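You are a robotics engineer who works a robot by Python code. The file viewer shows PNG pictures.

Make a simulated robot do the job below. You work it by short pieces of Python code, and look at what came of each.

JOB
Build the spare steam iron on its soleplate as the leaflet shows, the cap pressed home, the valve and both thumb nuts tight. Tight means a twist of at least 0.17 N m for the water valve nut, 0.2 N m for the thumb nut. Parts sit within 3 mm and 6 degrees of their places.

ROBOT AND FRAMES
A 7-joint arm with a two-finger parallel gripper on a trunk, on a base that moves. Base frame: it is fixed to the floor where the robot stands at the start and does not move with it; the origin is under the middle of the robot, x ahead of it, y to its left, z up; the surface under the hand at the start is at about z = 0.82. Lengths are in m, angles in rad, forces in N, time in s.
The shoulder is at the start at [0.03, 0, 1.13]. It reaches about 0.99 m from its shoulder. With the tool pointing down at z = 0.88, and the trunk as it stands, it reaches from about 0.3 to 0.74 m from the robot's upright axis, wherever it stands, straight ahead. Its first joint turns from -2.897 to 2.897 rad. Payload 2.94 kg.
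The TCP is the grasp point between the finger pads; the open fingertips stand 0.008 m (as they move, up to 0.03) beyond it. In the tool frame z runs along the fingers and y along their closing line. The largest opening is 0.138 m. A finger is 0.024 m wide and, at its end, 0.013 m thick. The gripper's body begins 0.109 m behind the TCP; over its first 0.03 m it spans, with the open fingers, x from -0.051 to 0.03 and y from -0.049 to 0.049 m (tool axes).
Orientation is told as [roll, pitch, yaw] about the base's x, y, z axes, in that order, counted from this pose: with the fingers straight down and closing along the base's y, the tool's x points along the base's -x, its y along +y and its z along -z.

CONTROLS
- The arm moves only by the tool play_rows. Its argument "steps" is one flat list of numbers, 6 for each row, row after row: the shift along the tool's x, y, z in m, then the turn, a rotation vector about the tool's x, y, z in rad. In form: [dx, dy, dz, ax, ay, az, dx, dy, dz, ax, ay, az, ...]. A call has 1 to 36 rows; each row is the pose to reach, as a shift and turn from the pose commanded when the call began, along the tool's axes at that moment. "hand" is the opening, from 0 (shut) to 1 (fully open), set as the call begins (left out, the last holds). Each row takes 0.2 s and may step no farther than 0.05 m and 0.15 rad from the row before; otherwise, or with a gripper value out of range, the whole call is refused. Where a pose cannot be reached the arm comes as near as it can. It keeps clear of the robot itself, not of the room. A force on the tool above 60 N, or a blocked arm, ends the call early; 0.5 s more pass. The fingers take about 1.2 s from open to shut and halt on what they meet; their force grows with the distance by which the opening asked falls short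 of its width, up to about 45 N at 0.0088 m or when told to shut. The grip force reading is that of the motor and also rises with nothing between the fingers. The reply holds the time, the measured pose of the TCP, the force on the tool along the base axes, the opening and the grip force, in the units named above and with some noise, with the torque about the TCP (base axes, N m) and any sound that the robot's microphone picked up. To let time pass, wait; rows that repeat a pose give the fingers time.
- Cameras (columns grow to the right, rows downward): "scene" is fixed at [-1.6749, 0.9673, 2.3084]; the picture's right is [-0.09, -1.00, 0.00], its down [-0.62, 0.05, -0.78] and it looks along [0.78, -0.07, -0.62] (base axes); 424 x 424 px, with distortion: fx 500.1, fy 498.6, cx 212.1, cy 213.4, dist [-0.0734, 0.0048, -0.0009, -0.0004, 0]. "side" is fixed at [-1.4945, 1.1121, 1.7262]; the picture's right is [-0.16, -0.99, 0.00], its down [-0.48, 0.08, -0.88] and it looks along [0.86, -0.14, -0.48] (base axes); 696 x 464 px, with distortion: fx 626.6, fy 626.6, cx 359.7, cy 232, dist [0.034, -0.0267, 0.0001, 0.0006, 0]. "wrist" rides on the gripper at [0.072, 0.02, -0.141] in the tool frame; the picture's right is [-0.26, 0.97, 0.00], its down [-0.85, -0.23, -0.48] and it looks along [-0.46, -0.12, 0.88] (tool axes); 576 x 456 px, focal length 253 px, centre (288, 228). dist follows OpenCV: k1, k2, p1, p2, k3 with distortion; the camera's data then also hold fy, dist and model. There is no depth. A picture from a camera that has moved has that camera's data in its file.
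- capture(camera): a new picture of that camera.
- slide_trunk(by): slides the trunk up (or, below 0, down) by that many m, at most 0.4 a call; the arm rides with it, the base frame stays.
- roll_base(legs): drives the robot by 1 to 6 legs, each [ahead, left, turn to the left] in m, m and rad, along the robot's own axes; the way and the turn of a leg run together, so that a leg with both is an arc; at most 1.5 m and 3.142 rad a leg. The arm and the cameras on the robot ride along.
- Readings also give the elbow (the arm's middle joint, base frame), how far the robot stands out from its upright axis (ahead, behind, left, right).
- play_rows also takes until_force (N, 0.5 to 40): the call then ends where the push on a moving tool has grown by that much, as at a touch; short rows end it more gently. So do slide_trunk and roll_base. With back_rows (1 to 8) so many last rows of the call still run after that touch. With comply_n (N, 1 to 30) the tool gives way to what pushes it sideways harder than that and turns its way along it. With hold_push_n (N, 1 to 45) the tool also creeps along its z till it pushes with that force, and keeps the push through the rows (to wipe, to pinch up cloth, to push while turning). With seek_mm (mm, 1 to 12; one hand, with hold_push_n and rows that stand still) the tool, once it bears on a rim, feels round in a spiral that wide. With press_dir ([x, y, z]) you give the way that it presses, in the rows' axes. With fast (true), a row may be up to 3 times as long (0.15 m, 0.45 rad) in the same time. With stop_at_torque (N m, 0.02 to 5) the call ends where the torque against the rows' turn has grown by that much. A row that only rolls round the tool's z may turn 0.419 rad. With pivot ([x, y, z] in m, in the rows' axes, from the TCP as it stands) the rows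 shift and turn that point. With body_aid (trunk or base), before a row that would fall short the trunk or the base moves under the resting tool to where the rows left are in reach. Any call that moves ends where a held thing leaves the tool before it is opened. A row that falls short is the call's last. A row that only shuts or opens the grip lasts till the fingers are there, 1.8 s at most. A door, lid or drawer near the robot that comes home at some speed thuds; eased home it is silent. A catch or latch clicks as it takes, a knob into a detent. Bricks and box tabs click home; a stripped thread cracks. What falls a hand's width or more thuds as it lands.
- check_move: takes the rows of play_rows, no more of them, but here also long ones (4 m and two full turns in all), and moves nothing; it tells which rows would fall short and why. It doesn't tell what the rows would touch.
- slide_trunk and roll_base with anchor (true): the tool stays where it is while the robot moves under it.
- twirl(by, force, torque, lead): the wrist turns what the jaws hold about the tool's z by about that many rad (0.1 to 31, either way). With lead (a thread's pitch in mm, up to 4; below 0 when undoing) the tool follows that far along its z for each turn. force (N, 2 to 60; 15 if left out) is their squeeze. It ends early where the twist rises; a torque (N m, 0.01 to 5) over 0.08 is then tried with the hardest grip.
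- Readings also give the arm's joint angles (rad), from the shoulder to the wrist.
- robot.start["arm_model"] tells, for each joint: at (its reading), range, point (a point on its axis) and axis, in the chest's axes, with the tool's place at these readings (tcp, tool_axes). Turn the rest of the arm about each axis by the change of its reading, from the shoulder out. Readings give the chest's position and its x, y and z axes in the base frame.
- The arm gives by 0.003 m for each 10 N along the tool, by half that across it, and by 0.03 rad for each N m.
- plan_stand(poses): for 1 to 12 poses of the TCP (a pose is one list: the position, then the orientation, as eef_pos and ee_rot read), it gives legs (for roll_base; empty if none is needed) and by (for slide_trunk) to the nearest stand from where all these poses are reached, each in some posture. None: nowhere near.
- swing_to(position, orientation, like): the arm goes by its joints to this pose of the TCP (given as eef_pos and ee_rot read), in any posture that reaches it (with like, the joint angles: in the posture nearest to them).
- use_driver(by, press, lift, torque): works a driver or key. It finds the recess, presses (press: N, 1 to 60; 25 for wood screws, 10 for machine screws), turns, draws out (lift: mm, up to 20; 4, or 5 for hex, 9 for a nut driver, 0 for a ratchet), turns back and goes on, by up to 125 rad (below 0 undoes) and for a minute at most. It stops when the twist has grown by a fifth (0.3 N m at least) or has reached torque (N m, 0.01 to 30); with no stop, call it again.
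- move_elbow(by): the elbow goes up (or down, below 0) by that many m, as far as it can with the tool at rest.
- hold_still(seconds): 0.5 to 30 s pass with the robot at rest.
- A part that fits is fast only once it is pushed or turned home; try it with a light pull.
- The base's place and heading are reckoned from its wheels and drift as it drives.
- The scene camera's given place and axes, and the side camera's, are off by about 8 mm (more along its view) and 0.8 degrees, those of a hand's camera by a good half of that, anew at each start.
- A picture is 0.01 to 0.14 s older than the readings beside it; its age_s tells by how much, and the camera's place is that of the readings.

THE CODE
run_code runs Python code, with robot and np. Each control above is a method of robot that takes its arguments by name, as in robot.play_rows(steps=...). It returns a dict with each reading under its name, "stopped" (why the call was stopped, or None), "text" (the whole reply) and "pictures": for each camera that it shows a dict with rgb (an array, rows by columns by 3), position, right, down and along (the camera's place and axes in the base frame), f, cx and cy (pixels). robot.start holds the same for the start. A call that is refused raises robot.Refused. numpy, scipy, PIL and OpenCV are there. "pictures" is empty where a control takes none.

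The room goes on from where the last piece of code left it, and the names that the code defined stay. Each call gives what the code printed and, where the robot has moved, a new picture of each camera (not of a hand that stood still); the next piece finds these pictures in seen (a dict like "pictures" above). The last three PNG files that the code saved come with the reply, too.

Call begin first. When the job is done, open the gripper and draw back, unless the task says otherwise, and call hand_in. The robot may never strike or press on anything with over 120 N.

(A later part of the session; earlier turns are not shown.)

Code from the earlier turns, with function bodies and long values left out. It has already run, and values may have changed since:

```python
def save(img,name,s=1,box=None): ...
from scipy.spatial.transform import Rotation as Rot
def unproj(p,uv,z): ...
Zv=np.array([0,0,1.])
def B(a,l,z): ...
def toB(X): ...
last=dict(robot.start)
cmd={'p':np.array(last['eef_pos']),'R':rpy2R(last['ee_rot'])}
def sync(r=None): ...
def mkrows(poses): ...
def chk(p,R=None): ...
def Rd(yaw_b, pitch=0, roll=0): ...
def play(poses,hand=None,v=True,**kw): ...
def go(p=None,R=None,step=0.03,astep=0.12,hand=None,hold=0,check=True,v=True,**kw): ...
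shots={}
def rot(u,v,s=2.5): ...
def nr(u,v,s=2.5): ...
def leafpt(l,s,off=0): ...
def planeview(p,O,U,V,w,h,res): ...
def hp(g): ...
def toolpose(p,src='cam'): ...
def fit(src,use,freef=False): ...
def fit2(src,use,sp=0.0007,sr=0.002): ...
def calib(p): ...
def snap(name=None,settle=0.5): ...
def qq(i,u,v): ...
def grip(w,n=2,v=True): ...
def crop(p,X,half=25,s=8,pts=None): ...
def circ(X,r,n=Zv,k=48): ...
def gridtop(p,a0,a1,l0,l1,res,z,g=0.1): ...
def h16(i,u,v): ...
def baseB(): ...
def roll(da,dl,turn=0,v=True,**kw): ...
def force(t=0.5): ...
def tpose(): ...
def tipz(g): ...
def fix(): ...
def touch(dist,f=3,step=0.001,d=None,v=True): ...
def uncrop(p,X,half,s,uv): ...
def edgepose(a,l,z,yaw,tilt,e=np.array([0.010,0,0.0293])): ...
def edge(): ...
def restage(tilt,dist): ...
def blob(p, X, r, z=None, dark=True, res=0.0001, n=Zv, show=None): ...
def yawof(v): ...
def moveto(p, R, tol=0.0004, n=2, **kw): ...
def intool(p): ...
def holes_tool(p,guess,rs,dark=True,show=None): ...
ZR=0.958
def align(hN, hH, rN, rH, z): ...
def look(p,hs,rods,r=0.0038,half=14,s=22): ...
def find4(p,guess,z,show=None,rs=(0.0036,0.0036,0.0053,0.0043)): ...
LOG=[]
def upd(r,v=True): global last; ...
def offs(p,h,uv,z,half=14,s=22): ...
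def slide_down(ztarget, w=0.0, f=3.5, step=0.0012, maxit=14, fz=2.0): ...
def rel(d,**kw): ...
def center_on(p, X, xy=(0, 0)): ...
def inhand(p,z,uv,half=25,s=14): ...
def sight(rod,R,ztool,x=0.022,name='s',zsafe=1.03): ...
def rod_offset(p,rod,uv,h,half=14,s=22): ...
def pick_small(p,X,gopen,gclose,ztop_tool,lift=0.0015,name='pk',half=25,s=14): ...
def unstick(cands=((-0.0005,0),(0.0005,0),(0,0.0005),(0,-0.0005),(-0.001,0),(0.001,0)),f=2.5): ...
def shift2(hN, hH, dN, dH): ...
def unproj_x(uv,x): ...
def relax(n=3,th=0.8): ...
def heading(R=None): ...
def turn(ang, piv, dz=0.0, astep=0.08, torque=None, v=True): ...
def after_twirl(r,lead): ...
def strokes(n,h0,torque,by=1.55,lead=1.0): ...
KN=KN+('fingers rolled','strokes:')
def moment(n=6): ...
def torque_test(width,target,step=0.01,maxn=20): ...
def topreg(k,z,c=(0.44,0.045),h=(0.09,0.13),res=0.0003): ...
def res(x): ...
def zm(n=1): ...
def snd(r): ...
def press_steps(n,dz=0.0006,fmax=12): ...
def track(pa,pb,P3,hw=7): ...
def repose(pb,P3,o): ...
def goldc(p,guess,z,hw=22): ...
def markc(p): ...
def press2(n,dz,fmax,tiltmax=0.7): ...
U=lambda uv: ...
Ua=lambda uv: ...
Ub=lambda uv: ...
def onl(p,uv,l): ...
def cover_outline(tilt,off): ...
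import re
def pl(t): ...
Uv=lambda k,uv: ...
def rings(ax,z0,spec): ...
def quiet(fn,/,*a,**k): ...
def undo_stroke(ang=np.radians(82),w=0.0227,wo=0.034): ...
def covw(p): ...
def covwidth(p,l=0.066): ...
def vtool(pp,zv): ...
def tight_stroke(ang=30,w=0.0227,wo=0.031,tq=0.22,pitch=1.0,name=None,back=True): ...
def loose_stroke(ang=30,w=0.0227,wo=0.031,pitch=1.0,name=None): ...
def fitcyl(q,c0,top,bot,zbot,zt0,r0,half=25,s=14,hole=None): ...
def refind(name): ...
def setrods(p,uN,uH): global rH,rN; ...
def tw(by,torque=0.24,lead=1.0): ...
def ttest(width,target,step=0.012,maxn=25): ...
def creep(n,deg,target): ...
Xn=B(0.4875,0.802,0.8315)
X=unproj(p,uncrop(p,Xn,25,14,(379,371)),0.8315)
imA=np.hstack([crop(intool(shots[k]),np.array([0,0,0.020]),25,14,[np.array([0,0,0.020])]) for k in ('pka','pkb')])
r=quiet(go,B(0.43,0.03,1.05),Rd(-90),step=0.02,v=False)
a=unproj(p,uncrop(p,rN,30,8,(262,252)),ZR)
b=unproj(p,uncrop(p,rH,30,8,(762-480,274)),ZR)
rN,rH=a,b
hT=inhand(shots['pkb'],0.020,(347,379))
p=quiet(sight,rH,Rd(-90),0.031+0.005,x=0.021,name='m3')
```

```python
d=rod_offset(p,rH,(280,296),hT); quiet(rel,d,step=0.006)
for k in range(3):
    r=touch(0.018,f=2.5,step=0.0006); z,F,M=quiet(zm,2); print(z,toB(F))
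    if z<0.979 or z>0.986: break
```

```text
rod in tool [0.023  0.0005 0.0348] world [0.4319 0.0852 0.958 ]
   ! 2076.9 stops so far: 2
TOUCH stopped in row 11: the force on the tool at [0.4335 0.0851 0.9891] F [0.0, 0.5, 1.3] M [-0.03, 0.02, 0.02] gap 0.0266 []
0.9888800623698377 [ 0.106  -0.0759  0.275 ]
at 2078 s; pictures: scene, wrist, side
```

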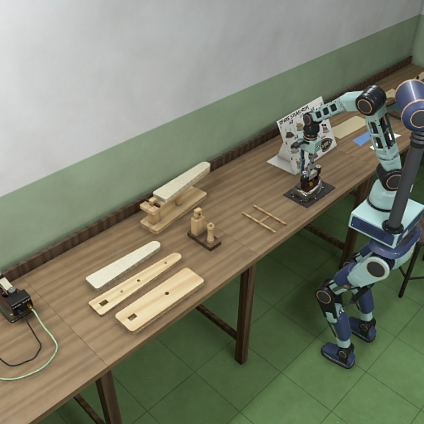

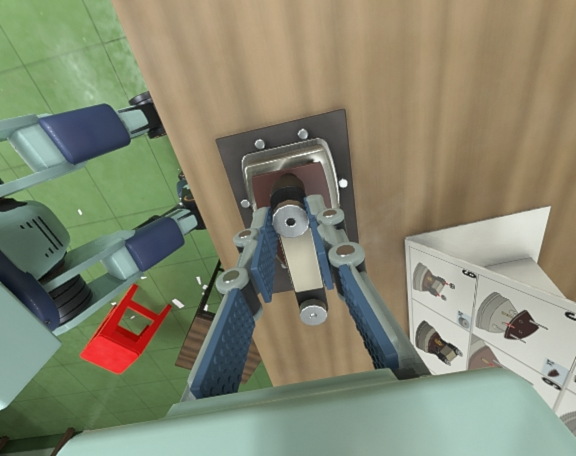

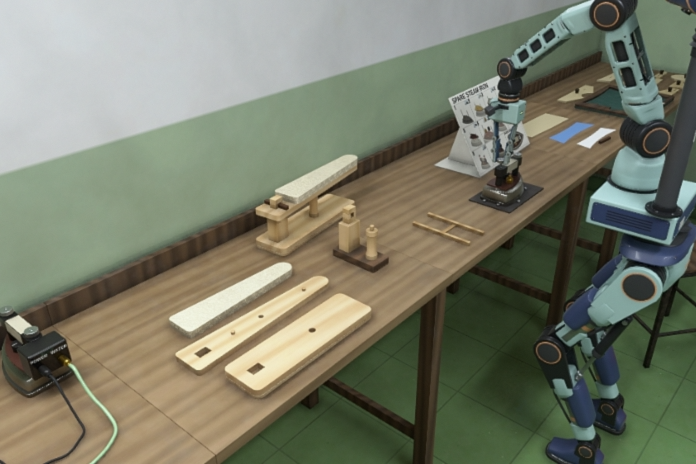

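```python
ok=unstick(((0.001,-0.0008),(0.0016,0),(0,-0.0015),(-0.001,0),(0,0.001)),f=2.5); print(ok)
if ok:
    for k in range(3):
        r=touch(0.012,f=2.5,step=0.0006); z,F,M=quiet(zm,2); print(z,toB(F))
        if z<0.979: break
```

```text
! 2078.4 stops so far: 2
   ! 2078.7 stops so far: 2
   ! 2080.7 stops so far: 2
TOUCH stopped in row 7: the force on the tool  at [0.433  0.0865 0.9878] F [-0.2, 0.6, 0.1] M [-0.02, 0.0, -0.01] gap 0.0266 []
   ! 2081.3 stops so far: 2
   ! 2081.8 stops so far: 2
   ! 2084.1 stops so far: 2
TOUCH stopped in row 9: the force on the tool  at [0.4343 0.0885 0.9889] F [-0.4, -0.6, 0.2] M [-0.02, 0.04, -0.03] gap 0.0266 []
   ! 2084.6 stops so far: 2
   ! 2085.0 stops so far: 2
   ! 2087.4 stops so far: 2
no touch, at [0.4335 0.0856 0.9865] F [0.1, 0.6, -0.4] M [-0.01, -0.02, 0.02] gap 0.0266 []
True
   ! 2089.5 stops so far: 2
TOUCH stopped in row 8: the force on the tool  at [0.4328 0.0847 0.982 ] F [0.4, -0.2, -0.4] M [-0.01, -0.02, -0.03] gap 0.0266 []
0.9817864059344092 [ 0.2677 -2.4112 -0.02  ]
   ! 2092.8 stops so far: 2
TOUCH stopped in row 8: the force on the tool  at [0.4325 0.0851 0.9785] F [0.4, -0.8, -0.8] M [-0.01, -0.02, 0.02] gap 0.0266 []
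0.9794278211551724 [ 1.0019 -1.513   0.265 ]
   ! 2095.4 stops so far: 2
TOUCH stopped in row 5: the force on the tool  at [0.4334 0.086  0.9758] F [-0.2, 0.1, 0.2] M [0.07, 0.01, 0.0] gap 0.0264 []
0.9761150194198637 [-0.1216 -0.3549 -0.175 ]
at 2096 s; pictures: scene, wrist, side
```

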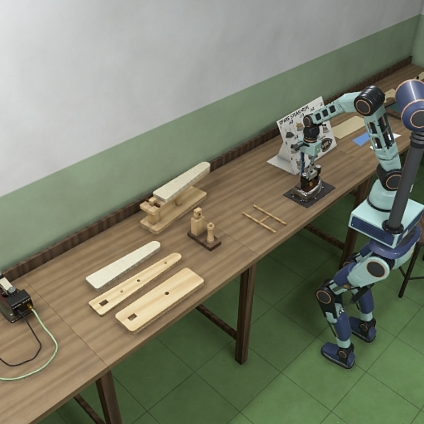

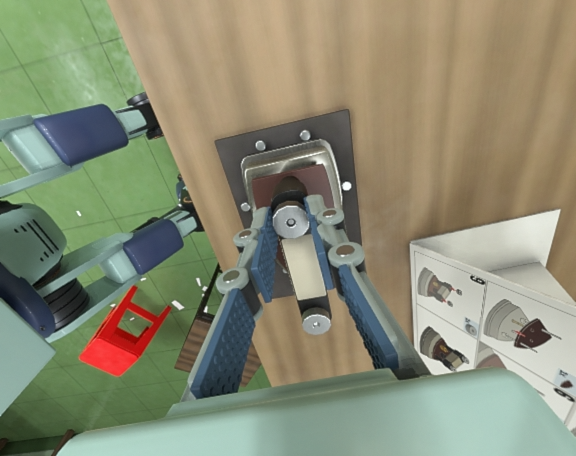

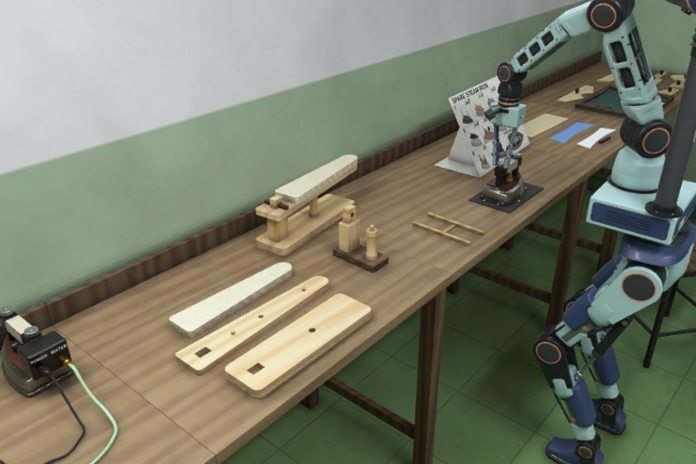

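```python
press_steps(5,0.0005,fmax=2.5)
quiet(go,cmd['p']+0.001*Zv,check=False,v=False); quiet(grip,0.036,n=2); p=quiet(snap,'m4'); zt_=np.mean([p['tp'][2],p['eef_pos'][2]]); print(zt_,quiet(zm))
c=np.array([0,0,zt_-0.9575]); save(crop(intool(p),c,25,14,[c,circ(c,0.0137)]),'a.png')
```

```text
cmd 0.9741 z 0.9761 F(a,l,z) [-0.2 -0.2 -0. ] gap 0.0264 []
cmd 0.9736 z 0.9761 F(a,l,z) [-0.4  0.1  2.3] gap 0.0264 []
cmd 0.9731 z 0.9761 F(a,l,z) [-0.5 -0.4  2.4] gap 0.0264 []
cmd 0.9726 z 0.9760 F(a,l,z) [-1.1  0.3  4.8] gap 0.0264 []
0.9761488304469299 (np.float64(0.9759334652723467), array([ 0.18, -0.06,  0.22]), array([0.  , 0.02, 0.04]))
at 2102 s; pictures: scene, wrist, side, a.png
```

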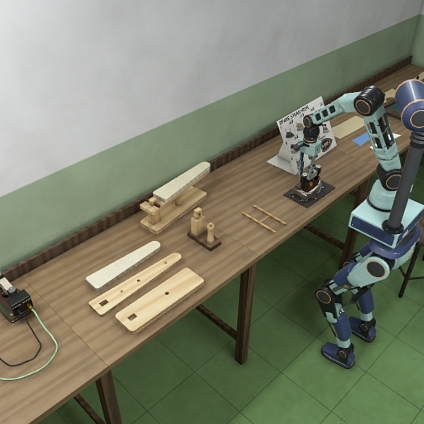

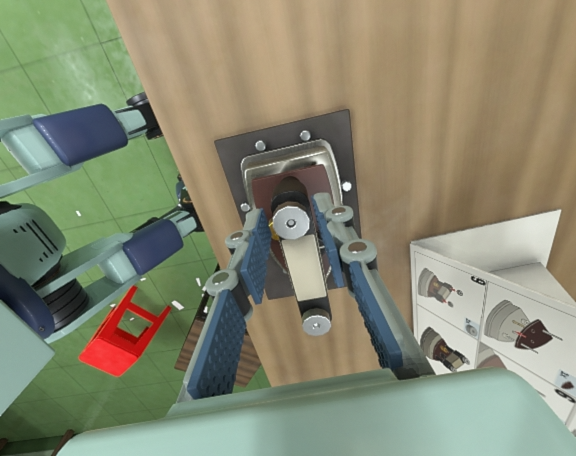

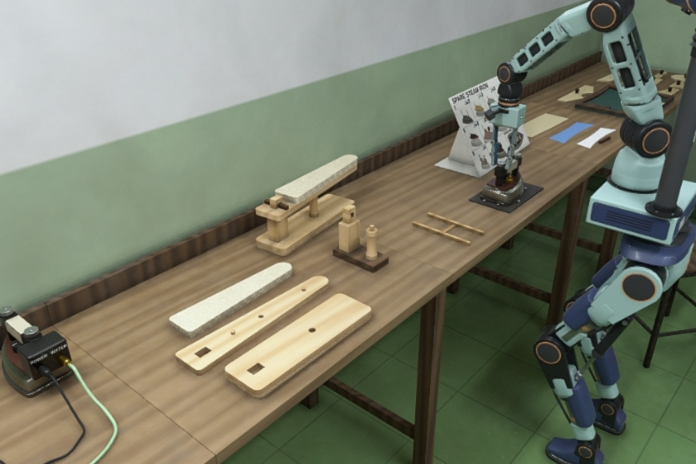

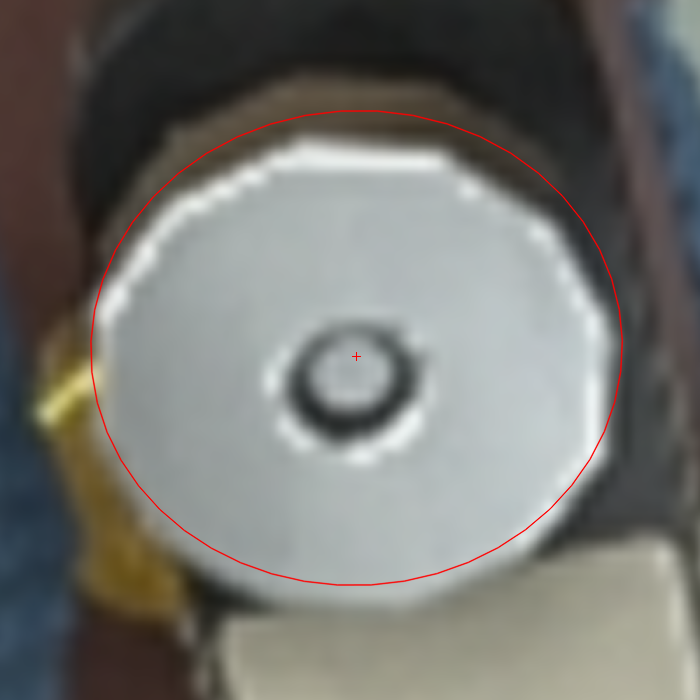

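```python
Xt=unproj(intool(p),uncrop(intool(p),c,25,14,(352,385)),c[2]); print(Xt); d=cmd['R']@np.array([Xt[0],Xt[1],0]); d[2]=0.0045; quiet(rel,d)
print(quiet(zm))
r=tw(18.85,torque=0.2); p=quiet(snap,'m5'); zt_=np.mean([p['tp'][2],p['eef_pos'][2]]); c=np.array([0,0,zt_-0.955]); save(crop(intool(p),c,25,14,[c,circ(c,0.0137)]),'a.png')
```

```text
[-0.0016 -0.0006  0.0186]
(np.float64(0.9801948352782546), array([-0.14,  0.6 , -0.15]), array([-0.01,  0.  , -0.03]))
rolled 18.85 strokes 8 z 0.9781 head -90 F [-0.5, 0.5, 0.0] gap 0.0399 [-0.648, 0.353, -0.7, 2.077, 0.305, 0.822, 1.347] None []
at 2169 s; pictures: scene, wrist, side, a.png
```

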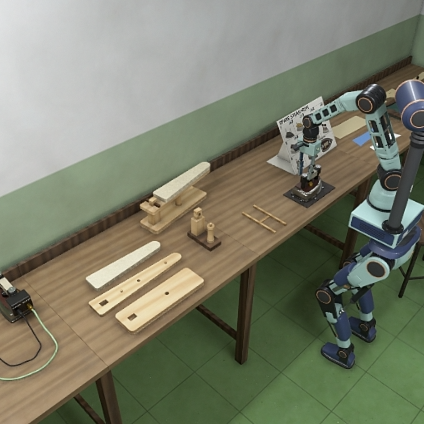

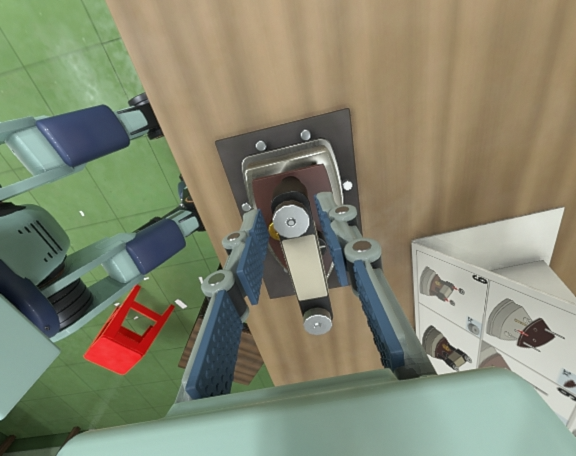

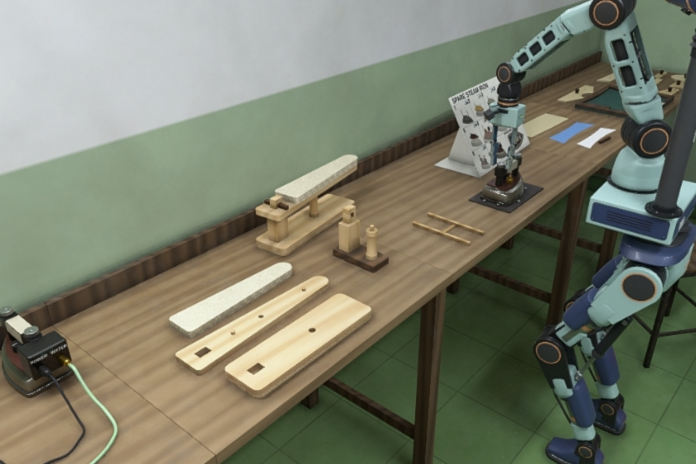

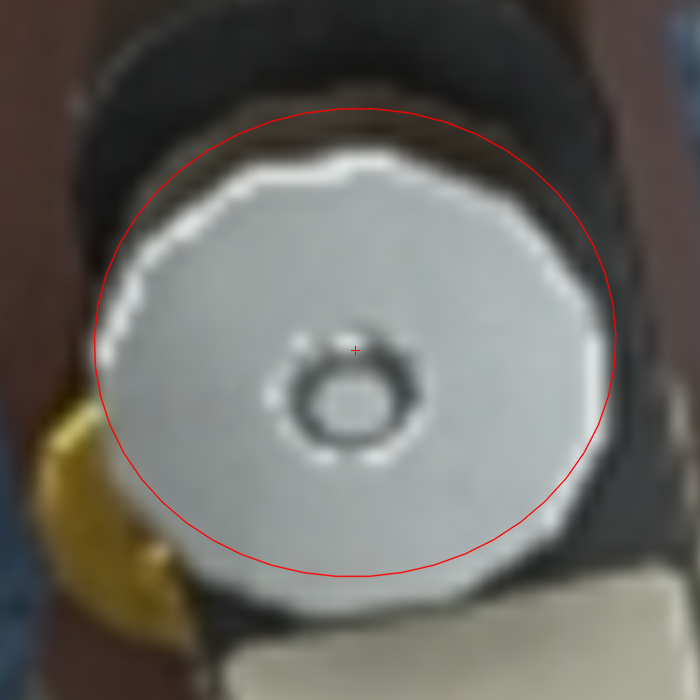

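```python
quiet(rel,cmd['R']@np.array([-0.002,-0.0005,0])-0.0015*Zv); M0=quiet(moment,6)[0]; print(M0)
NT=[0.0]
def hand_stroke(parts=4,deg=30,h0=-35,w=0.0268,tq=0.2):
    quiet(turn,np.radians((heading()-h0+180)%360-180),(0,0),astep=0.15); quiet(grip,w-0.012,n=3); quiet(relax,2,1.5)
    for k in range(parts):
        h=heading(); a=np.radians(deg); r=quiet(turn,a,(0,0),dz=0.001*deg/360,astep=0.02,torque=tq); s=[x[:70] for x in snd(r) if 'stops so far' not in x]
        Mk,Fk=quiet(moment,4); NT[0]+=(h-heading()+180)%360-180; m=Mk[2]-M0[2]
        print('  tot %.0f head %.0f Mz %.3f'%(NT[0],heading(),m),'F',Fk.round(1),'gap',last['finger_gap'],'z',last['eef_pos'][2],s)
        if r['stopped'] or m>0.2: return r,m
    quiet(grip,w+0.009,n=2); return r,m
for i in range(4):
    r,m=hand_stroke()
    if r['stopped'] or m>0.2: break
```

```text
[-0.01   -0.0017  0.0067]
  tot 30 head -65 Mz 0.011 F [-1.8  2.5 -0. ] gap 0.0253 z 0.9742 []
  tot 60 head -95 Mz -0.022 F [-2.8  0.   0.3] gap 0.0253 z 0.9744 []
  tot 90 head -125 Mz -0.014 F [-0.2 -0.5 -3.2] gap 0.0253 z 0.9743 []
  tot 120 head -155 Mz 0.033 F [-1.1 -2.7 -3. ] gap 0.0251 z 0.9743 []
  tot 150 head -65 Mz 0.008 F [-0.3  0.1  0.1] gap 0.0264 z 0.9752 []
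  tot 180 head -95 Mz 0.001 F [2.5 1.9 0. ] gap 0.0264 z 0.9751 []
  tot 210 head -125 Mz 0.038 F [-1.7 -0.   2.7] gap 0.0264 z 0.9749 []
  tot 240 head -155 Mz 0.016 F [-2.4  0.7  0.1] gap 0.0264 z 0.9748 []
  tot 270 head -65 Mz 0.023 F [-2.7  0.7  0.2] gap 0.0269 z 0.9756 []
  tot 300 head -95 Mz 0.023 F [-0.5  2.5  2.5] gap 0.0269 z 0.9754 []
  tot 330 head -125 Mz 0.043 F [0.4 2.7 0.1] gap 0.0269 z 0.9762 []
  tot 360 head -155 Mz 0.048 F [ 2.8 -0.3  0.1] gap 0.0269 z 0.976 []
  tot 390 head -65 Mz 0.016 F [-2.5  0.5  0.2] gap 0.0247 z 0.9742 []
  tot 420 head -95 Mz 0.046 F [-3.3  0.1 -0.1] gap 0.0247 z 0.9742 []
  tot 450 head -125 Mz 0.068 F [-2.3  0.2 -0.1] gap 0.0247 z 0.9741 []
  tot 480 head -155 Mz 0.091 F [-0.1 -0.1 -0.1] gap 0.0252 z 0.974 []
at 2327 s; pictures: scene, wrist, side
```

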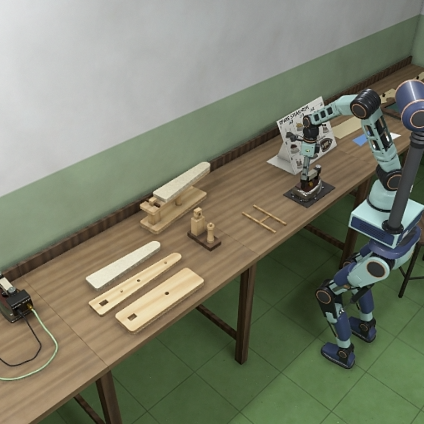

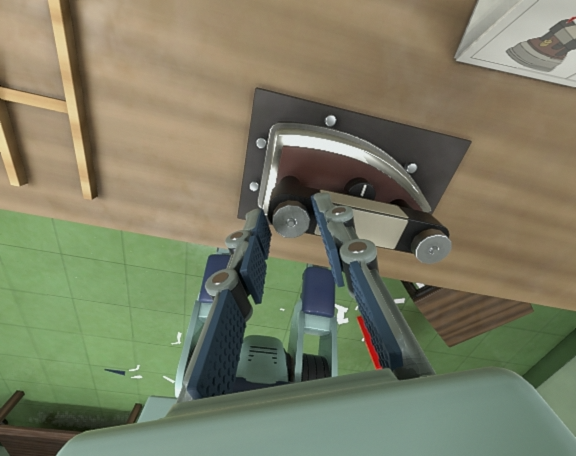

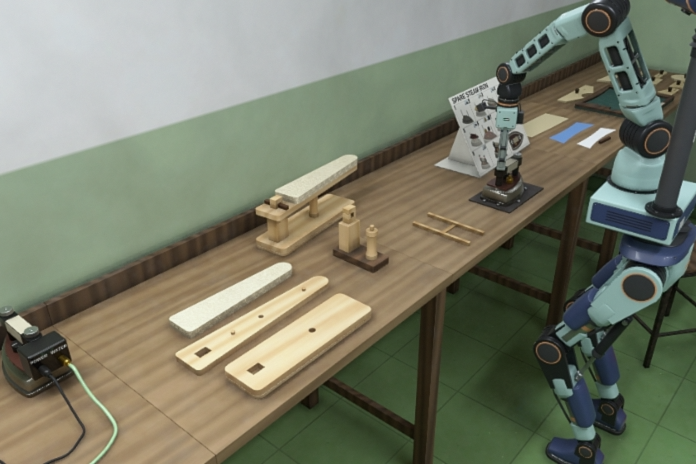

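```python
def slow_seat(maxdeg,target=0.28,tq=0.13,astep=0.006,hmin=None):
    done=0
    while done<maxdeg:
        h=heading(); r=quiet(turn,astep*30,(0,0),dz=0.001*astep*30/(2*np.pi),astep=astep*1.001,torque=tq); s=[x[:70] for x in snd(r) if 'stops so far' not in x]
        Mk,Fk=quiet(moment,4); da=(h-heading()+180)%360-180; done+=max(da,0.5); NT[0]+=da; m=Mk[2]-M0[2]
        print('  tot %.1f head %.1f Mz %.3f'%(NT[0],heading(),m),'F',Fk.round(1),'gap',last['finger_gap'],s)
        if m>0.19 or any('heard' in x for x in s): return m
    return m
quiet(turn,np.radians((heading()+35+180)%360-180),(0,0),astep=0.15); quiet(grip,0.0148,n=3); quiet(relax,2,1.5)
m=slow_seat(110)
```

```text
08.3 head -63.3 Mz -0.017 F [0.2 0.1 0. ] gap 0.0249 []
  tot 508.5 head -63.5 Mz -0.004 F [ 0.1 -0.  -0.2] gap 0.0249 []
  tot 508.6 head -63.6 Mz -0.022 F [ 0.1 -0.3 -0.1] gap 0.0249 []
  tot 508.8 head -63.8 Mz -0.019 F [-0.   0.1 -0. ] gap 0.0249 []
  tot 508.9 head -63.9 Mz -0.027 F [-0.3  0.   0.1] gap 0.0249 []
  tot 509.1 head -64.1 Mz -0.027 F [-0.1 -0.   0.1] gap 0.0249 []
  tot 509.4 head -64.4 Mz -0.037 F [-0.  -0.2  0. ] gap 0.0249 []
  tot 509.6 head -64.6 Mz -0.034 F [ 0.  -0.1  0.1] gap 0.0249 []
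  tot 509.7 head -64.7 Mz -0.007 F [ 0.2 -0.1 -0.1] gap 0.0249 []
  tot 509.8 head -64.8 Mz -0.002 F [-0.1 -0.2  0. ] gap 0.0249 []
  tot 509.9 head -64.9 Mz -0.034 F [0.1 0.4 0.1] gap 0.0249 []
  tot 510.1 head -65.1 Mz -0.024 F [ 0.   0.  -0.1] gap 0.0249 []
  tot 510.3 head -65.3 Mz -0.027 F [ 0.2 -0.   0.2] gap 0.0249 []
  tot 510.5 head -65.5 Mz -0.019 F [ 0.1 -0.1 -0.1] gap 0.0249 []
  tot 510.7 head -65.7 Mz -0.039 F [-0.  -0.  -0.1] gap 0.0249 []
  tot 510.9 head -65.9 Mz -0.019 F [ 0.  -0.   0.1] gap 0.0249 []
  tot 511.0 head -66.0 Mz -0.024 F [0.5 0.  0.2] gap 0.0249 []
  tot 511.2 head -66.2 Mz -0.024 F [ 0.1 -0.   0. ] gap 0.0249 []
  tot 511.3 head -66.3 Mz -0.017 F [-0.1 -0.3  0.1] gap 0.0249 []
  tot 511.5 head -66.5 Mz -0.019 F [ 0.  -0.1  0.1] gap 0.0249 []
  tot 511.6 head -66.6 Mz -0.009 F [-0.1 -0.1  0. ] gap 0.0249 []
  tot 511.8 head -66.8 Mz -0.012 F [ 0.2 -0.2  0. ] gap 0.0249 []
  tot 511.9 head -66.9 Mz -0.024 F [-0.2 -0.  -0.1] gap 0.0249 []
  tot 512.2 head -67.2 Mz -0.017 F [-0.1  0.  -0.2] gap 0.0249 []
  tot 512.3 head -67.3 Mz -0.024 F [ 0.1 -0.4 -0.3] gap 0.0249 []
  tot 512.5 head -67.5 Mz -0.007 F [ 0.1 -0.1  0.1] gap 0.0249 []
  tot 512.7 head -67.7 Mz -0.017 F [ 0.  -0.  -0.2] gap 0.0249 []
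  tot 512.8 head -67.8 Mz -0.027 F [-0.1  0.1 -0.1] gap 0.0249 []
  tot 512.9 head -67.9 Mz -0.022 F [ 0.1 -0.1  0. ] gap 0.0249 []
  tot 513.1 head -68.1 Mz -0.012 F [-0.1 -0.  -0. ] gap 0.0249 []
  tot 513.3 head -68.3 Mz -0.019 F [ 0.2 -0.  -0. ] gap 0.0249 []
  tot 513.5 head -68.5 Mz -0.037 F [ 0.3 -0.1  0.1] gap 0.0249 []
  tot 513.6 head -68.6 Mz -0.017 F [-0.1  0.6  0.2] gap 0.0249 []
  tot 513.8 head -68.8 Mz -0.002 F [0.4 0.1 0.2] gap 0.0249 []
  tot 514.0 head -69.0 Mz -0.044 F [-0.1  0.1  0. ] gap 0.0249 []
  tot 514.1 head -69.1 Mz -0.029 F [-0.1  0.2 -0. ] gap 0.0249 []
  tot 514.3 head -69.3 Mz -0.009 F [-0.1 -0.1 -0.1] gap 0.0249 []
  tot 514.5 head -69.5 Mz -0.014 F [-0.1  0.1 -0. ] gap 0.0249 []
  tot 514.7 head -69.7 Mz -0.002 F [-0.2 -0.1  0. ] gap 0.0249 []
  tot 514.8 head -69.8 Mz -0.032 F [-0.1  0.  -0.1] gap 0.0249 []
  tot 514.9 head -69.9 Mz -0.019 F [-0.1  0.1  0.1] gap 0.0249 []
  tot 515.1 head -70.1 Mz -0.029 F [ 0.1 -0.3 -0.1] gap 0.0249 []
  tot 515.4 head -70.4 Mz -0.039 F [-0.1 -0.2  0.3] gap 0.0249 []
  tot 515.6 head -70.6 Mz -0.032 F [ 0.2 -0.   0. ] gap 0.0249 []
  tot 515.8 head -70.8 Mz -0.009 F [0. 0. 0.] gap 0.0249 []
  tot 515.9 head -70.9 Mz -0.012 F [0.1 0.1 0.2] gap 0.0249 []
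  tot 516.0 head -71.0 Mz -0.014 F [-0.1 -0.   0.1] gap 0.0249 []
  tot 516.2 head -71.2 Mz -0.027 F [-0.1 -0.1  0. ] gap 0.0249 []
  tot 516.3 head -71.3 Mz -0.039 F [-0.2 -0.  -0.2] gap 0.0249 []
  tot 516.5 head -71.5 Mz -0.022 F [ 0.2 -0.5 -0. ] gap 0.0249 []
  tot 516.6 head -71.6 Mz -0.007 F [-0.1  0.1 -0.2] gap 0.0249 []
  tot 516.8 head -71.8 Mz -0.024 F [ 0.3  0.  -0.1] gap 0.0249 []
  tot 517.1 head -72.1 Mz -0.024 F [-0.1 -0.1  0. ] gap 0.0249 []
  tot 517.2 head -72.2 Mz -0.004 F [-0.   0.5  0.1] gap 0.0249 []
  tot 517.3 head -72.3 Mz -0.022 F [-0.1  0.1  0. ] gap 0.0249 []
  tot 517.5 head -72.5 Mz -0.022 F [-0.1  0.6 -0.1] gap 0.0249 []
  tot 517.6 head -72.6 Mz -0.022 F [-0.   0.3  0.1] gap 0.0249 []
  tot 517.8 head -72.8 Mz -0.017 F [-0.1  0.1  0.3] gap 0.0249 []
  tot 518.0 head -73.0 Mz -0.017 F [-0.3 -0.3  0.1] gap 0.0249 []
  tot 518.2 head -73.2 Mz -0.049 F [-0.1  0.  -0.2] gap 0.0249 []
  tot 518.2 head -73.2 Mz -0.027 F [-0.5  0.   0. ] gap 0.0249 []
  tot 518.4 head -73.4 Mz -0.029 F [-0.1 -0.1 -0. ] gap 0.0249 []
  tot 518.6 head -73.6 Mz -0.029 F [-0.1 -0.1  0.1] gap 0.0249 []
  tot 518.8 head -73.8 Mz -0.012 F [ 0.   0.2 -0.1] gap 0.0249 []
  tot 518.9 head -73.9 Mz -0.024 F [-0.1  0.2  0. ] gap 0.0249 []
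  tot 519.1 head -74.1 Mz -0.039 F [-0.1  0.2 -0.1] gap 0.0249 []
  tot 519.4 head -74.4 Mz -0.017 F [ 0.5 -0.1  0. ] gap 0.0249 []
  tot 519.6 head -74.6 Mz -0.034 F [-0.2 -0.1  0.1] gap 0.0249 []
  tot 519.7 head -74.7 Mz 0.003 F [-0.2 -0.2  0. ] gap 0.0249 []
  tot 519.9 head -74.9 Mz -0.039 F [-0.1 -0.1  0.1] gap 0.0249 []
  tot 520.1 head -75.1 Mz -0.007 F [-0.1  0.2 -0. ] gap 0.0249 []
  tot 520.2 head -75.2 Mz -0.037 F [-0.2  0.1  0. ] gap 0.0249 []
  tot 520.4 head -75.4 Mz -0.012 F [ 0.  -0.1 -0. ] gap 0.0249 []
  tot 520.5 head -75.5 Mz -0.027 F [-0.7 -0.  -0.1] gap 0.0249 []
  tot 520.7 head -75.7 Mz -0.002 F [-0.2 -0.1  0. ] gap 0.0249 []
  tot 520.8 head -75.8 Mz -0.019 F [ 0.3 -0.1 -0.1] gap 0.0249 []
  tot 521.0 head -76.0 Mz -0.042 F [-0.  -0.2  0. ] gap 0.0249 []
  tot 521.2 head -76.2 Mz -0.022 F [-0.2  0.1  0.3] gap 0.0249 []
  tot 521.4 head -76.4 Mz -0.039 F [ 0.  -0.1  0. ] gap 0.0249 []
  tot 521.5 head -76.5 Mz -0.022 F [-0.1 -0.2 -0. ] gap 0.0249 []
  tot 521.8 head -76.8 Mz -0.034 F [ 0.1 -0.1  0. ] gap 0.0249 []
  tot 522.0 head -77.0 Mz -0.037 F [ 0.1 -0.1 -0. ] gap 0.0249 []
  tot 522.0 head -77.0 Mz -0.007 F [ 0. -0. -0.] gap 0.0249 []
  tot 522.2 head -77.2 Mz -0.022 F [0.1 0.1 0.1] gap 0.0249 []
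  tot 522.3 head -77.3 Mz -0.007 F [-0.1 -0.1 -0.1] gap 0.0249 []
  tot 522.5 head -77.5 Mz -0.019 F [ 0.  -0.6 -0. ] gap 0.0249 []
  tot 522.7 head -77.7 Mz -0.007 F [ 0.  -0.1 -0.2] gap 0.0249 []
  tot 522.9 head -77.9 Mz -0.014 F [-0.1 -0.1  0.1] gap 0.0249 []
  tot 523.0 head -78.0 Mz -0.019 F [ 0.1 -0.   0.2] gap 0.0249 []
  tot 523.1 head -78.1 Mz -0.029 F [-0.2 -0.3 -0.1] gap 0.0249 []
  tot 523.3 head -78.3 Mz -0.032 F [-0.1  0.  -0. ] gap 0.0249 []
  tot 523.6 head -78.6 Mz -0.009 F [ 0.1  0.2 -0.1] gap 0.0249 []
  tot 523.8 head -78.8 Mz -0.039 F [-0.1 -0.1  0. ] gap 0.0249 []
  tot 523.8 head -78.8 Mz -0.032 F [ 0.   0.2 -0.1] gap 0.0249 []
  tot 524.0 head -79.0 Mz -0.017 F [ 0.2 -0.2 -0.2] gap 0.0249 []
  tot 524.1 head -79.1 Mz -0.017 F [0.  0.1 0.1] gap 0.0249 []
  tot 524.3 head -79.3 Mz -0.024 F [-0.  -0.  -0.1] gap 0.0249 []
  tot 524.4 head -79.4 Mz -0.024 F [-0.3  0.3  0.1] gap 0.0249 []
  tot 524.7 head -79.7 Mz -0.024 F [-0.4  0.1 -0. ] gap 0.0249 []
  tot 524.9 head -79.9 Mz -0.022 F [-0.   0.1  0. ] gap 0.0249 []
  tot 525.1 head -80.1 Mz -0.012 F [ 0.  -0.2 -0. ] gap 0.0249 []
  tot 525.2 head -80.2 Mz -0.019 F [ 0.1 -0.1  0.2] gap 0.0249 []
  tot 525.3 head -80.3 Mz -0.012 F [-0.1  0.3  0.2] gap 0.0249 []
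  tot 525.4 head -80.4 Mz -0.012 F [-0.  -0.2  0.2] gap 0.0249 []
  tot 525.6 head -80.6 Mz -0.004 F [-0.   0.2 -0. ] gap 0.0249 []
  tot 525.7 head -80.7 Mz -0.024 F [0.  0.  0.1] gap 0.0249 []
  tot 525.8 head -80.8 Mz -0.024 F [ 0.   0.2 -0. ] gap 0.0249 []
  tot 526.2 head -81.2 Mz -0.017 F [-0. -0. -0.] gap 0.0249 []
  tot 526.3 head -81.3 Mz -0.014 F [ 0.1 -0.2  0. ] gap 0.0249 []
  tot 526.4 head -81.4 Mz 0.001 F [-0.  -0.1  0.1] gap 0.0249 []
  tot 526.6 head -81.6 Mz -0.012 F [-0.1  0.3 -0. ] gap 0.0249 []
  tot 526.7 head -81.7 Mz 0.003 F [-0.  0.  0.] gap 0.0249 []
  tot 526.8 head -81.8 Mz -0.022 F [ 0.5 -0.1 -0. ] gap 0.0249 []
  tot 527.0 head -82.0 Mz -0.009 F [-0.4  0.1  0.1] gap 0.0249 []
  tot 527.2 head -82.2 Mz -0.022 F [-0.   0.6  0.1] gap 0.0249 []
  tot 527.4 head -82.4 Mz -0.017 F [ 0.2 -0.   0.1] gap 0.0249 []
  tot 527.5 head -82.5 Mz -0.022 F [-0.2 -0.1  0. ] gap 0.0249 []
  tot 527.7 head -82.7 Mz -0.027 F [ 0.1 -0.   0.1] gap 0.0249 []
  tot 527.9 head -82.9 Mz -0.004 F [-0.1  0.  -0.1] gap 0.0249 []
  tot 528.0 head -83.0 Mz -0.007 F [-0.1 -0.2 -0.1] gap 0.0249 []
  tot 528.2 head -83.2 Mz -0.002 F [-0.1 -0.1 -0. ] gap 0.0249 []
  tot 528.3 head -83.3 Mz -0.027 F [0.2 0.1 0. ] gap 0.0249 []
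at 2954 s; pictures: scene, wrist, side
```

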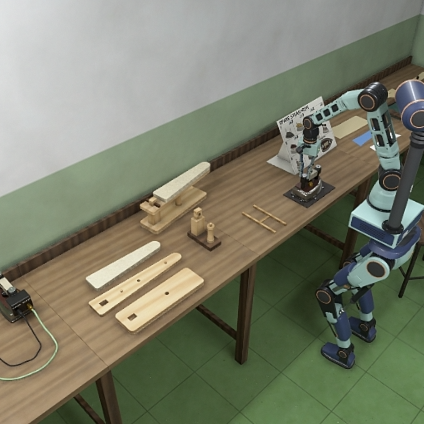

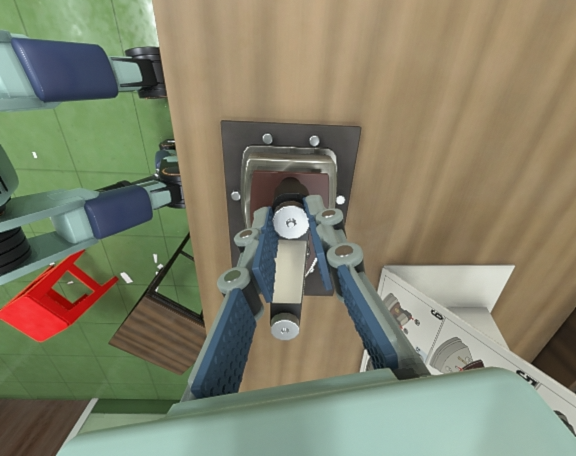

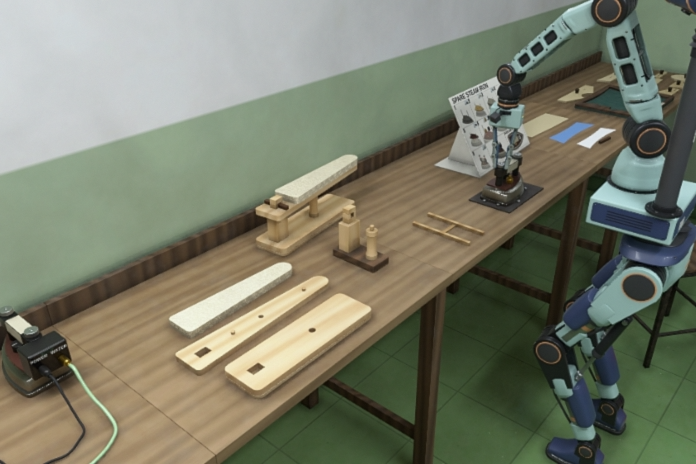

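```python
print(KN); print(LOG[-5]); 
from collections import Counter
print(Counter(re.sub(r'[-\d.]+','#',l)[:120] for t in LOG[-1200:] for l in t.split('\n') if l.startswith('stopped') or 'heard' in l))
print(heading(),heading(tpose()[1]),toB(tpose()[0]),toB(cmd['p']))
ys=[(pl(t)['time'],round(np.degrees(eval(pl(t)['ee_rot'])[2])-40,1),eval(pl(t)['moment'])[2],pl(t)['finger_gap'],pl(t)['grip_force'],[l[:22] for l in t.split('\n') if l.startswith('stopped')]) for t in LOG if float(pl(t).get('time',0))>2326]
for y in ys[:30]: print(y)
```

```text
('time', 'eef_pos', 'ee_rot', 'wrist_force', 'moment', 'finger_gap', 'grip_force', 'joint angles', 'elbow', 'trunk travel', 'robot x', 'stands out', 'chest ', 'mean force', 'joints allow', 'stopped in row', 'fingers rolled', 'strokes:')
time: 2951.9
eef_pos: [0.2759, 0.344, 0.9707]
ee_rot: [-0.003, -0.005, -0.612]
wrist_force: [0.2, -0.5, -0.1]
moment: [0.02, 0.0, 0.0]
finger_gap: 0.0249
grip_force: 39.7
joint angles: [-0.517, 0.326, -0.545, 2.084, 0.23, 0.791, 1.143]
elbow: [0.0445, 0.201, 1.467]
joints allow a turn about the tool's z of: [2.618, -5.236]
trunk travel left (down, up): [-0.356, 0.098]
robot x, y, heading: [-0.0459, 0.0533, 0.696]
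stands out: [0.486, 0.283, 0.286, 0.283]
chest position: [-0.0435, 0.054, 1.1342]
chest axes: [[0.7653, 0.6437, 0.0], [-0.6437, 0.7653, 0.0], [0.0, 0.0, 1.0]]
stops so far: 2
stopped in row 3: the torque grew by the amount asked; the commanded pose is now the measured one
Counter({'stopped in row #: the torque grew by the amount asked; the commanded pose is now the measured one': 203, "stopped in row #: the force on the tool changed by as much as was asked; the commanded pose now lies on the row's line, ": 7})
-83.34251466848326 -75.15853660719074 [0.4321 0.0867 0.9719] [0.4325 0.0853 0.9722]
('2326.6', np.float64(-155.2), -0.01, '0.036', '0.4', [])
('2329.7', np.float64(-35.0), -0.03, '0.036', '0.0', [])
('2331.1', np.float64(-35.0), 0.01, '0.0266', '44.5', [])
('2331.7', np.float64(-35.0), 0.03, '0.0266', '44.8', [])
('2332.7', np.float64(-35.1), -0.05, '0.0266', '45.2', ['stopped in row 3: the '])
('2333.2', np.float64(-35.1), -0.04, '0.0266', '44.7', [])
('2333.8', np.float64(-35.1), -0.02, '0.0266', '44.7', [])
('2334.3', np.float64(-35.0), -0.04, '0.0266', '44.7', [])
('2334.8', np.float64(-35.0), 0.0, '0.0266', '44.8', [])
('2335.7', np.float64(-35.3), 0.01, '0.0266', '45.2', ['stopped in row 3: the '])
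('2336.2', np.float64(-35.3), 0.01, '0.0266', '44.9', [])
('2336.7', np.float64(-35.1), -0.01, '0.0266', '44.2', [])
('2337.2', np.float64(-35.1), 0.0, '0.0266', '44.8', [])
('2337.8', np.float64(-35.1), -0.01, '0.0266', '45.0', [])
('2338.7', np.float64(-35.2), -0.03, '0.0266', '45.3', ['stopped in row 3: the '])
('2339.2', np.float64(-35.2), 0.02, '0.0266', '45.3', [])
('2339.8', np.float64(-35.1), -0.01, '0.0266', '45.0', [])
('2340.3', np.float64(-35.1), 0.01, '0.0266', '44.8', [])
('2340.8', np.float64(-35.1), 0.04, '0.0266', '45.4', [])
('2341.7', np.float64(-35.4), 0.02, '0.0266', '44.5', ['stopped in row 3: the '])
('2342.2', np.float64(-35.4), -0.04, '0.0266', '45.2', [])
('2342.7', np.float64(-35.4), 0.0, '0.0266', '44.6', [])
('2343.2', np.float64(-35.4), 0.01, '0.0266', '45.2', [])
('2343.7', np.float64(-35.3), 0.04, '0.0266', '45.0', [])
('2344.6', np.float64(-35.5), -0.04, '0.0266', '44.7', ['stopped in row 3: the '])
('2345.1', np.float64(-35.5), -0.02, '0.0266', '44.6', [])
('2345.7', np.float64(-35.5), 0.05, '0.0266', '44.7', [])
('2346.2', np.float64(-35.4), 0.02, '0.0266', '44.7', [])
('2346.7', np.float64(-35.4), 0.05, '0.0266', '45.0', [])
('2347.6', np.float64(-35.6), -0.01, '0.0266', '45.4', ['stopped in row 3: the '])
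at 2954 s; pictures: none, as the robot has not moved
```

```python
quiet(grip,0.036,n=2); quiet(force); fix(); quiet(rel,0.0025*Zv); quiet(turn,-np.radians(20),(0,0),astep=0.15); M0=quiet(moment,8)[0]; print(M0,heading(),heading(tpose()[1]),last['eef_pos'][2])
pa_=quiet(snap,'m6')
quiet(grip,0.012,n=3); quiet(relax,2,1.5); print(last['finger_gap'],last['grip_force'])
def steps(n,deg=1.2,target=0.26,piv=(0,0)):
    out=[]
    for k in range(n):
        r=quiet(turn,np.radians(deg),piv,dz=0.001*deg/360); s=[x for x in snd(r) if 'stops so far' not in x]; Mk,Fk=quiet(moment,1); m=(Mk[2]+r['moment'][2])/2-M0[2]
        if m>0.17: Mk,Fk=quiet(moment,5); m=Mk[2]-M0[2]
        out.append(round(float(m),2))
        if m>=target or s: print(s); break
    print('head %.1f'%heading(),out,'F',Fk.round(1),'gap',last['finger_gap']); return m
m=steps(40)
```

```text
[ 0.0075 -0.0025  0.005 ] -55.12664749776773 -55.23781703754731 0.9744
0.0266 44.3
[]
head -89.9 [0.1, 0.12, 0.17, 0.07, 0.14, 0.11, 0.1, 0.06, 0.04, -0.01, 0.01, -0.02, -0.04, -0.07, -0.15, -0.05, 0.04, 0.15, 0.09, 0.08, 0.06, 0.09, 0.09, 0.08, 0.08, 0.1, 0.09, 0.08, 0.35] F [-2.6  0.8  0.1] gap 0.0253
at 3022 s; pictures: scene, wrist, side
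```

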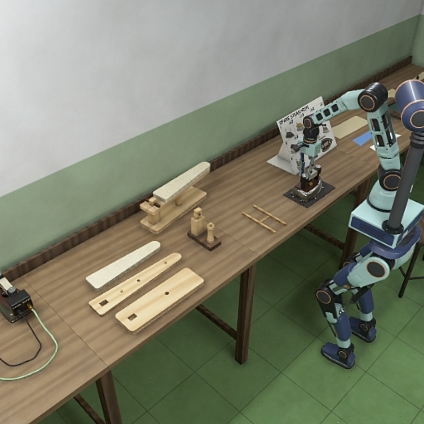

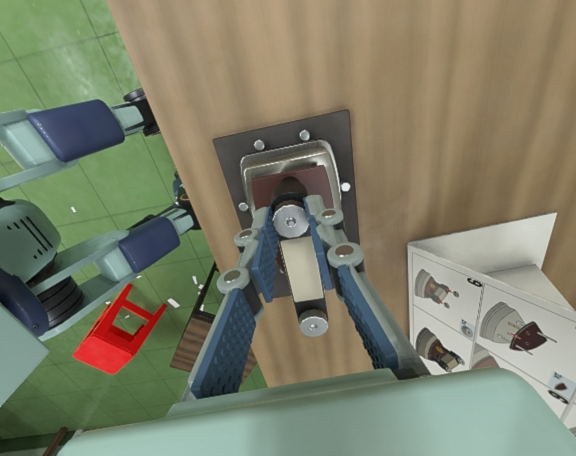

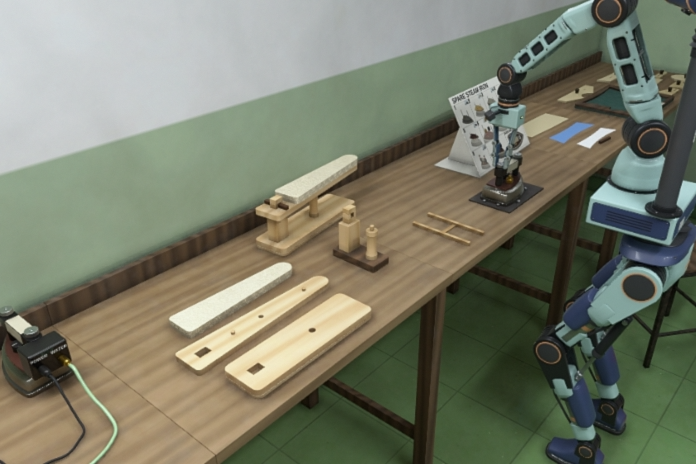

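```python
for i in range(2):
    Mk,Fk=quiet(moment,6); print((Mk-M0).round(3),Fk.round(1),last['finger_gap'])
r=quiet(turn,np.radians(0.4),(0,0)); print(snd(r))
for i in range(2):
    Mk,Fk=quiet(moment,6); print((Mk-M0).round(3),Fk.round(1),last['finger_gap'],last['eef_pos'][2])
```

```text
[ 0.052 -0.041  0.325] [-2.8  0.7  0.1] 0.0253
[ 0.064 -0.076  0.293] [-2.7  0.6  0. ] 0.0253
['stops so far: 2']
[ 0.056 -0.023  0.413] [-2.6  2.4  0.2] 0.0253 0.9736
[ 0.064 -0.082  0.383] [-3.   2.4 -0.1] 0.0253 0.9736
at 3035 s; pictures: scene, wrist, side
```

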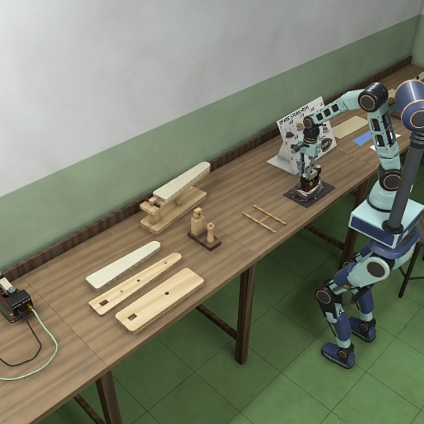

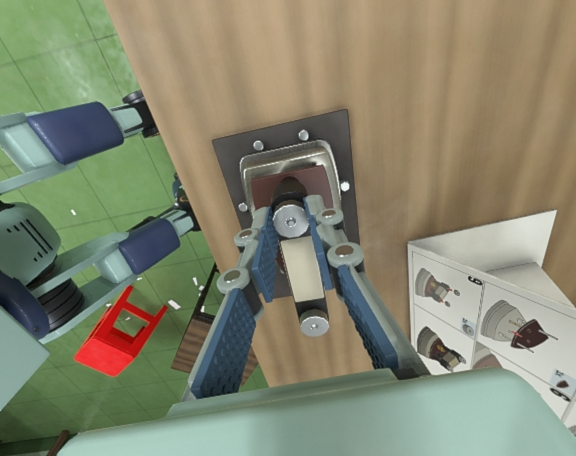

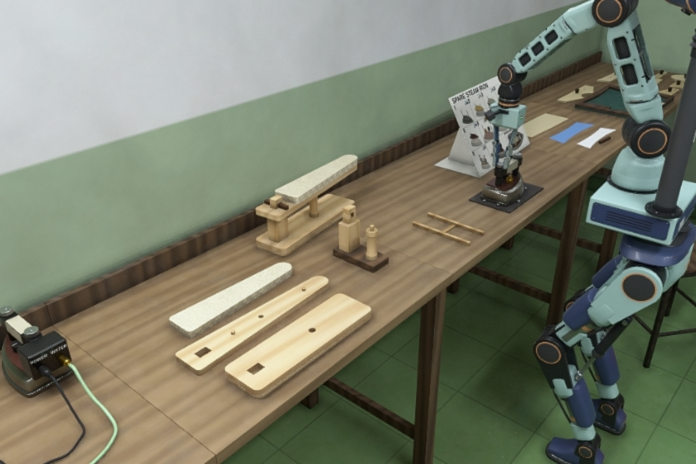

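```python
hHeel=heading(tpose()[1]); pHeel=tpose()[0].copy(); print(hHeel,toB(pHeel))
quiet(grip,0.038,n=2); print(quiet(zm)); quiet(rel,0.025*Zv,step=0.006); quiet(force); fix(); quiet(go,np.array([*cmd['p'][:2],1.06]),step=0.015,v=False)
r=quiet(go,B(0.42,0.05,1.06),Rd(0),v=False); print(r['stopped'],r['joint angles'])
r=roll(-0.24,0.0,anchor=True); quiet(force); fix(); print(last['joint angles'],baseB())
for beta in (45,55,65):
    for h in(-20,0,20):
        R=Rd(h,beta); tip=B(0.417,0.050,0.893); print(beta,h,robot.check_move(steps=mkrows([(tip-R@np.array([0,0,0.026]),R)]))['text'][:150].replace('\n',' | '))
```

```text
-89.62857530043433 [0.4334 0.0857 0.9739]
(np.float64(0.974071972243585), array([ 0.49,  0.26, -0.15]), array([0.01, 0.02, 0.02]))
None [-0.389, 0.131, -0.468, 2.014, 0.066, 1.012, -0.115]
   ! 3047.6 stops so far: 2
dt 5.20 (array([-0.2362,  0.0692]), np.float64(-0.17943323840778752)) cmd err [-0.0031 -0.0056  0.0002]
t=3047.6 B [0.426  0.0523 1.0598] rpy [-0.001  0.001  0.7  ] F [-0.1, 0.4, 1.0] M [0.0, 0.0, -0.01] gap 0.038 gf 0.1 stop: None
   > stops so far: 2
[-0.166, 0.824, -0.412, 0.965, 0.3, 1.403, -0.176] (array([-0.236 ,  0.0691]), np.float64(-0.17943323840778752))
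45 -20 every row is in reach
45 0 every row is in reach
45 20 every row is in reach
55 -20 every row is in reach
55 0 every row is in reach
55 20 every row is in reach
65 -20 every row is in reach
65 0 every row is in reach
65 20 every row is in reach
at 3048 s; pictures: scene, wrist, side
```

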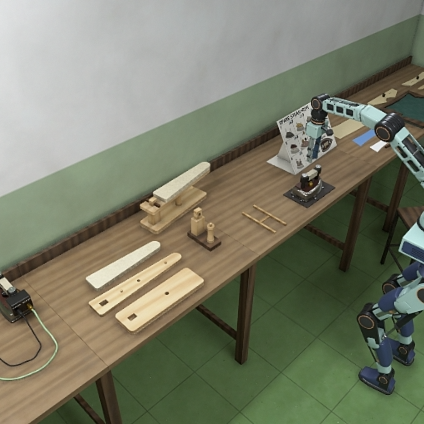

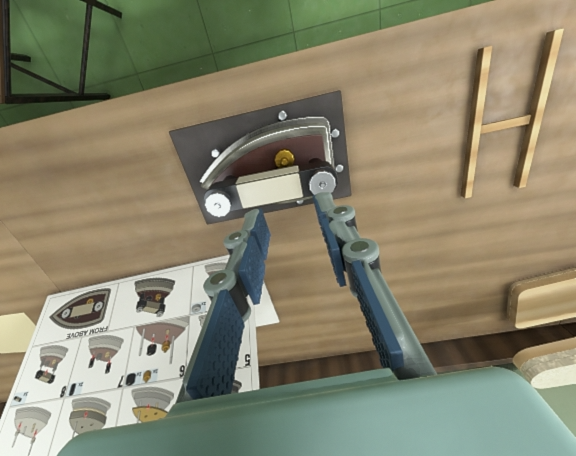

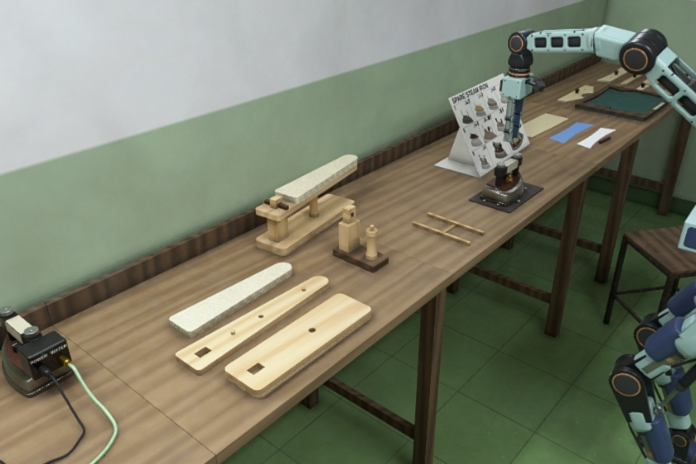

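```python
p=quiet(snap,'w0')
a=unproj(p,np.array([217.,204.]),0.956); b=unproj(p,np.array([322.,184.]),0.956); print(toB(a),toB(b))
BETA=72; R=Rd(9,BETA)
print(robot.check_move(steps=mkrows([(B(0.33,0.04,1.0),R),(B(0.33,0.04,0.91),R)]))['text'])
r=quiet(go,B(0.36,0.045,1.04),Rd(9),v=False); print(r['stopped'],r['joint angles'])
r=quiet(go,B(0.33,0.04,1.0),R,step=0.015,astep=0.08,v=False); print(r['stopped'],r['joint angles'],r['elbow'],snd(r))
p=quiet(snap,'w1'); print(toB(p['tp']),toB(cmd['p']),np.degrees(Rot.from_matrix(p['tR']@R.T).as_rotvec()))
```

```text
[ 0.4262 -0.0257  0.956 ] [0.4338 0.0858 0.956 ]
every row is in reach
None [-0.211, 0.616, -0.394, 1.379, 0.243, 1.189, -0.36]
None [-0.117, 0.569, -0.389, 2.485, 2.698, 1.227, -2.89] [-0.0404, 0.0739, 1.4204] ['stops so far: 2']
[0.3304 0.0399 1.0016] [0.33 0.04 1.  ] [0.0557 0.0645 0.1723]
at 3054 s; pictures: scene, wrist, side
```

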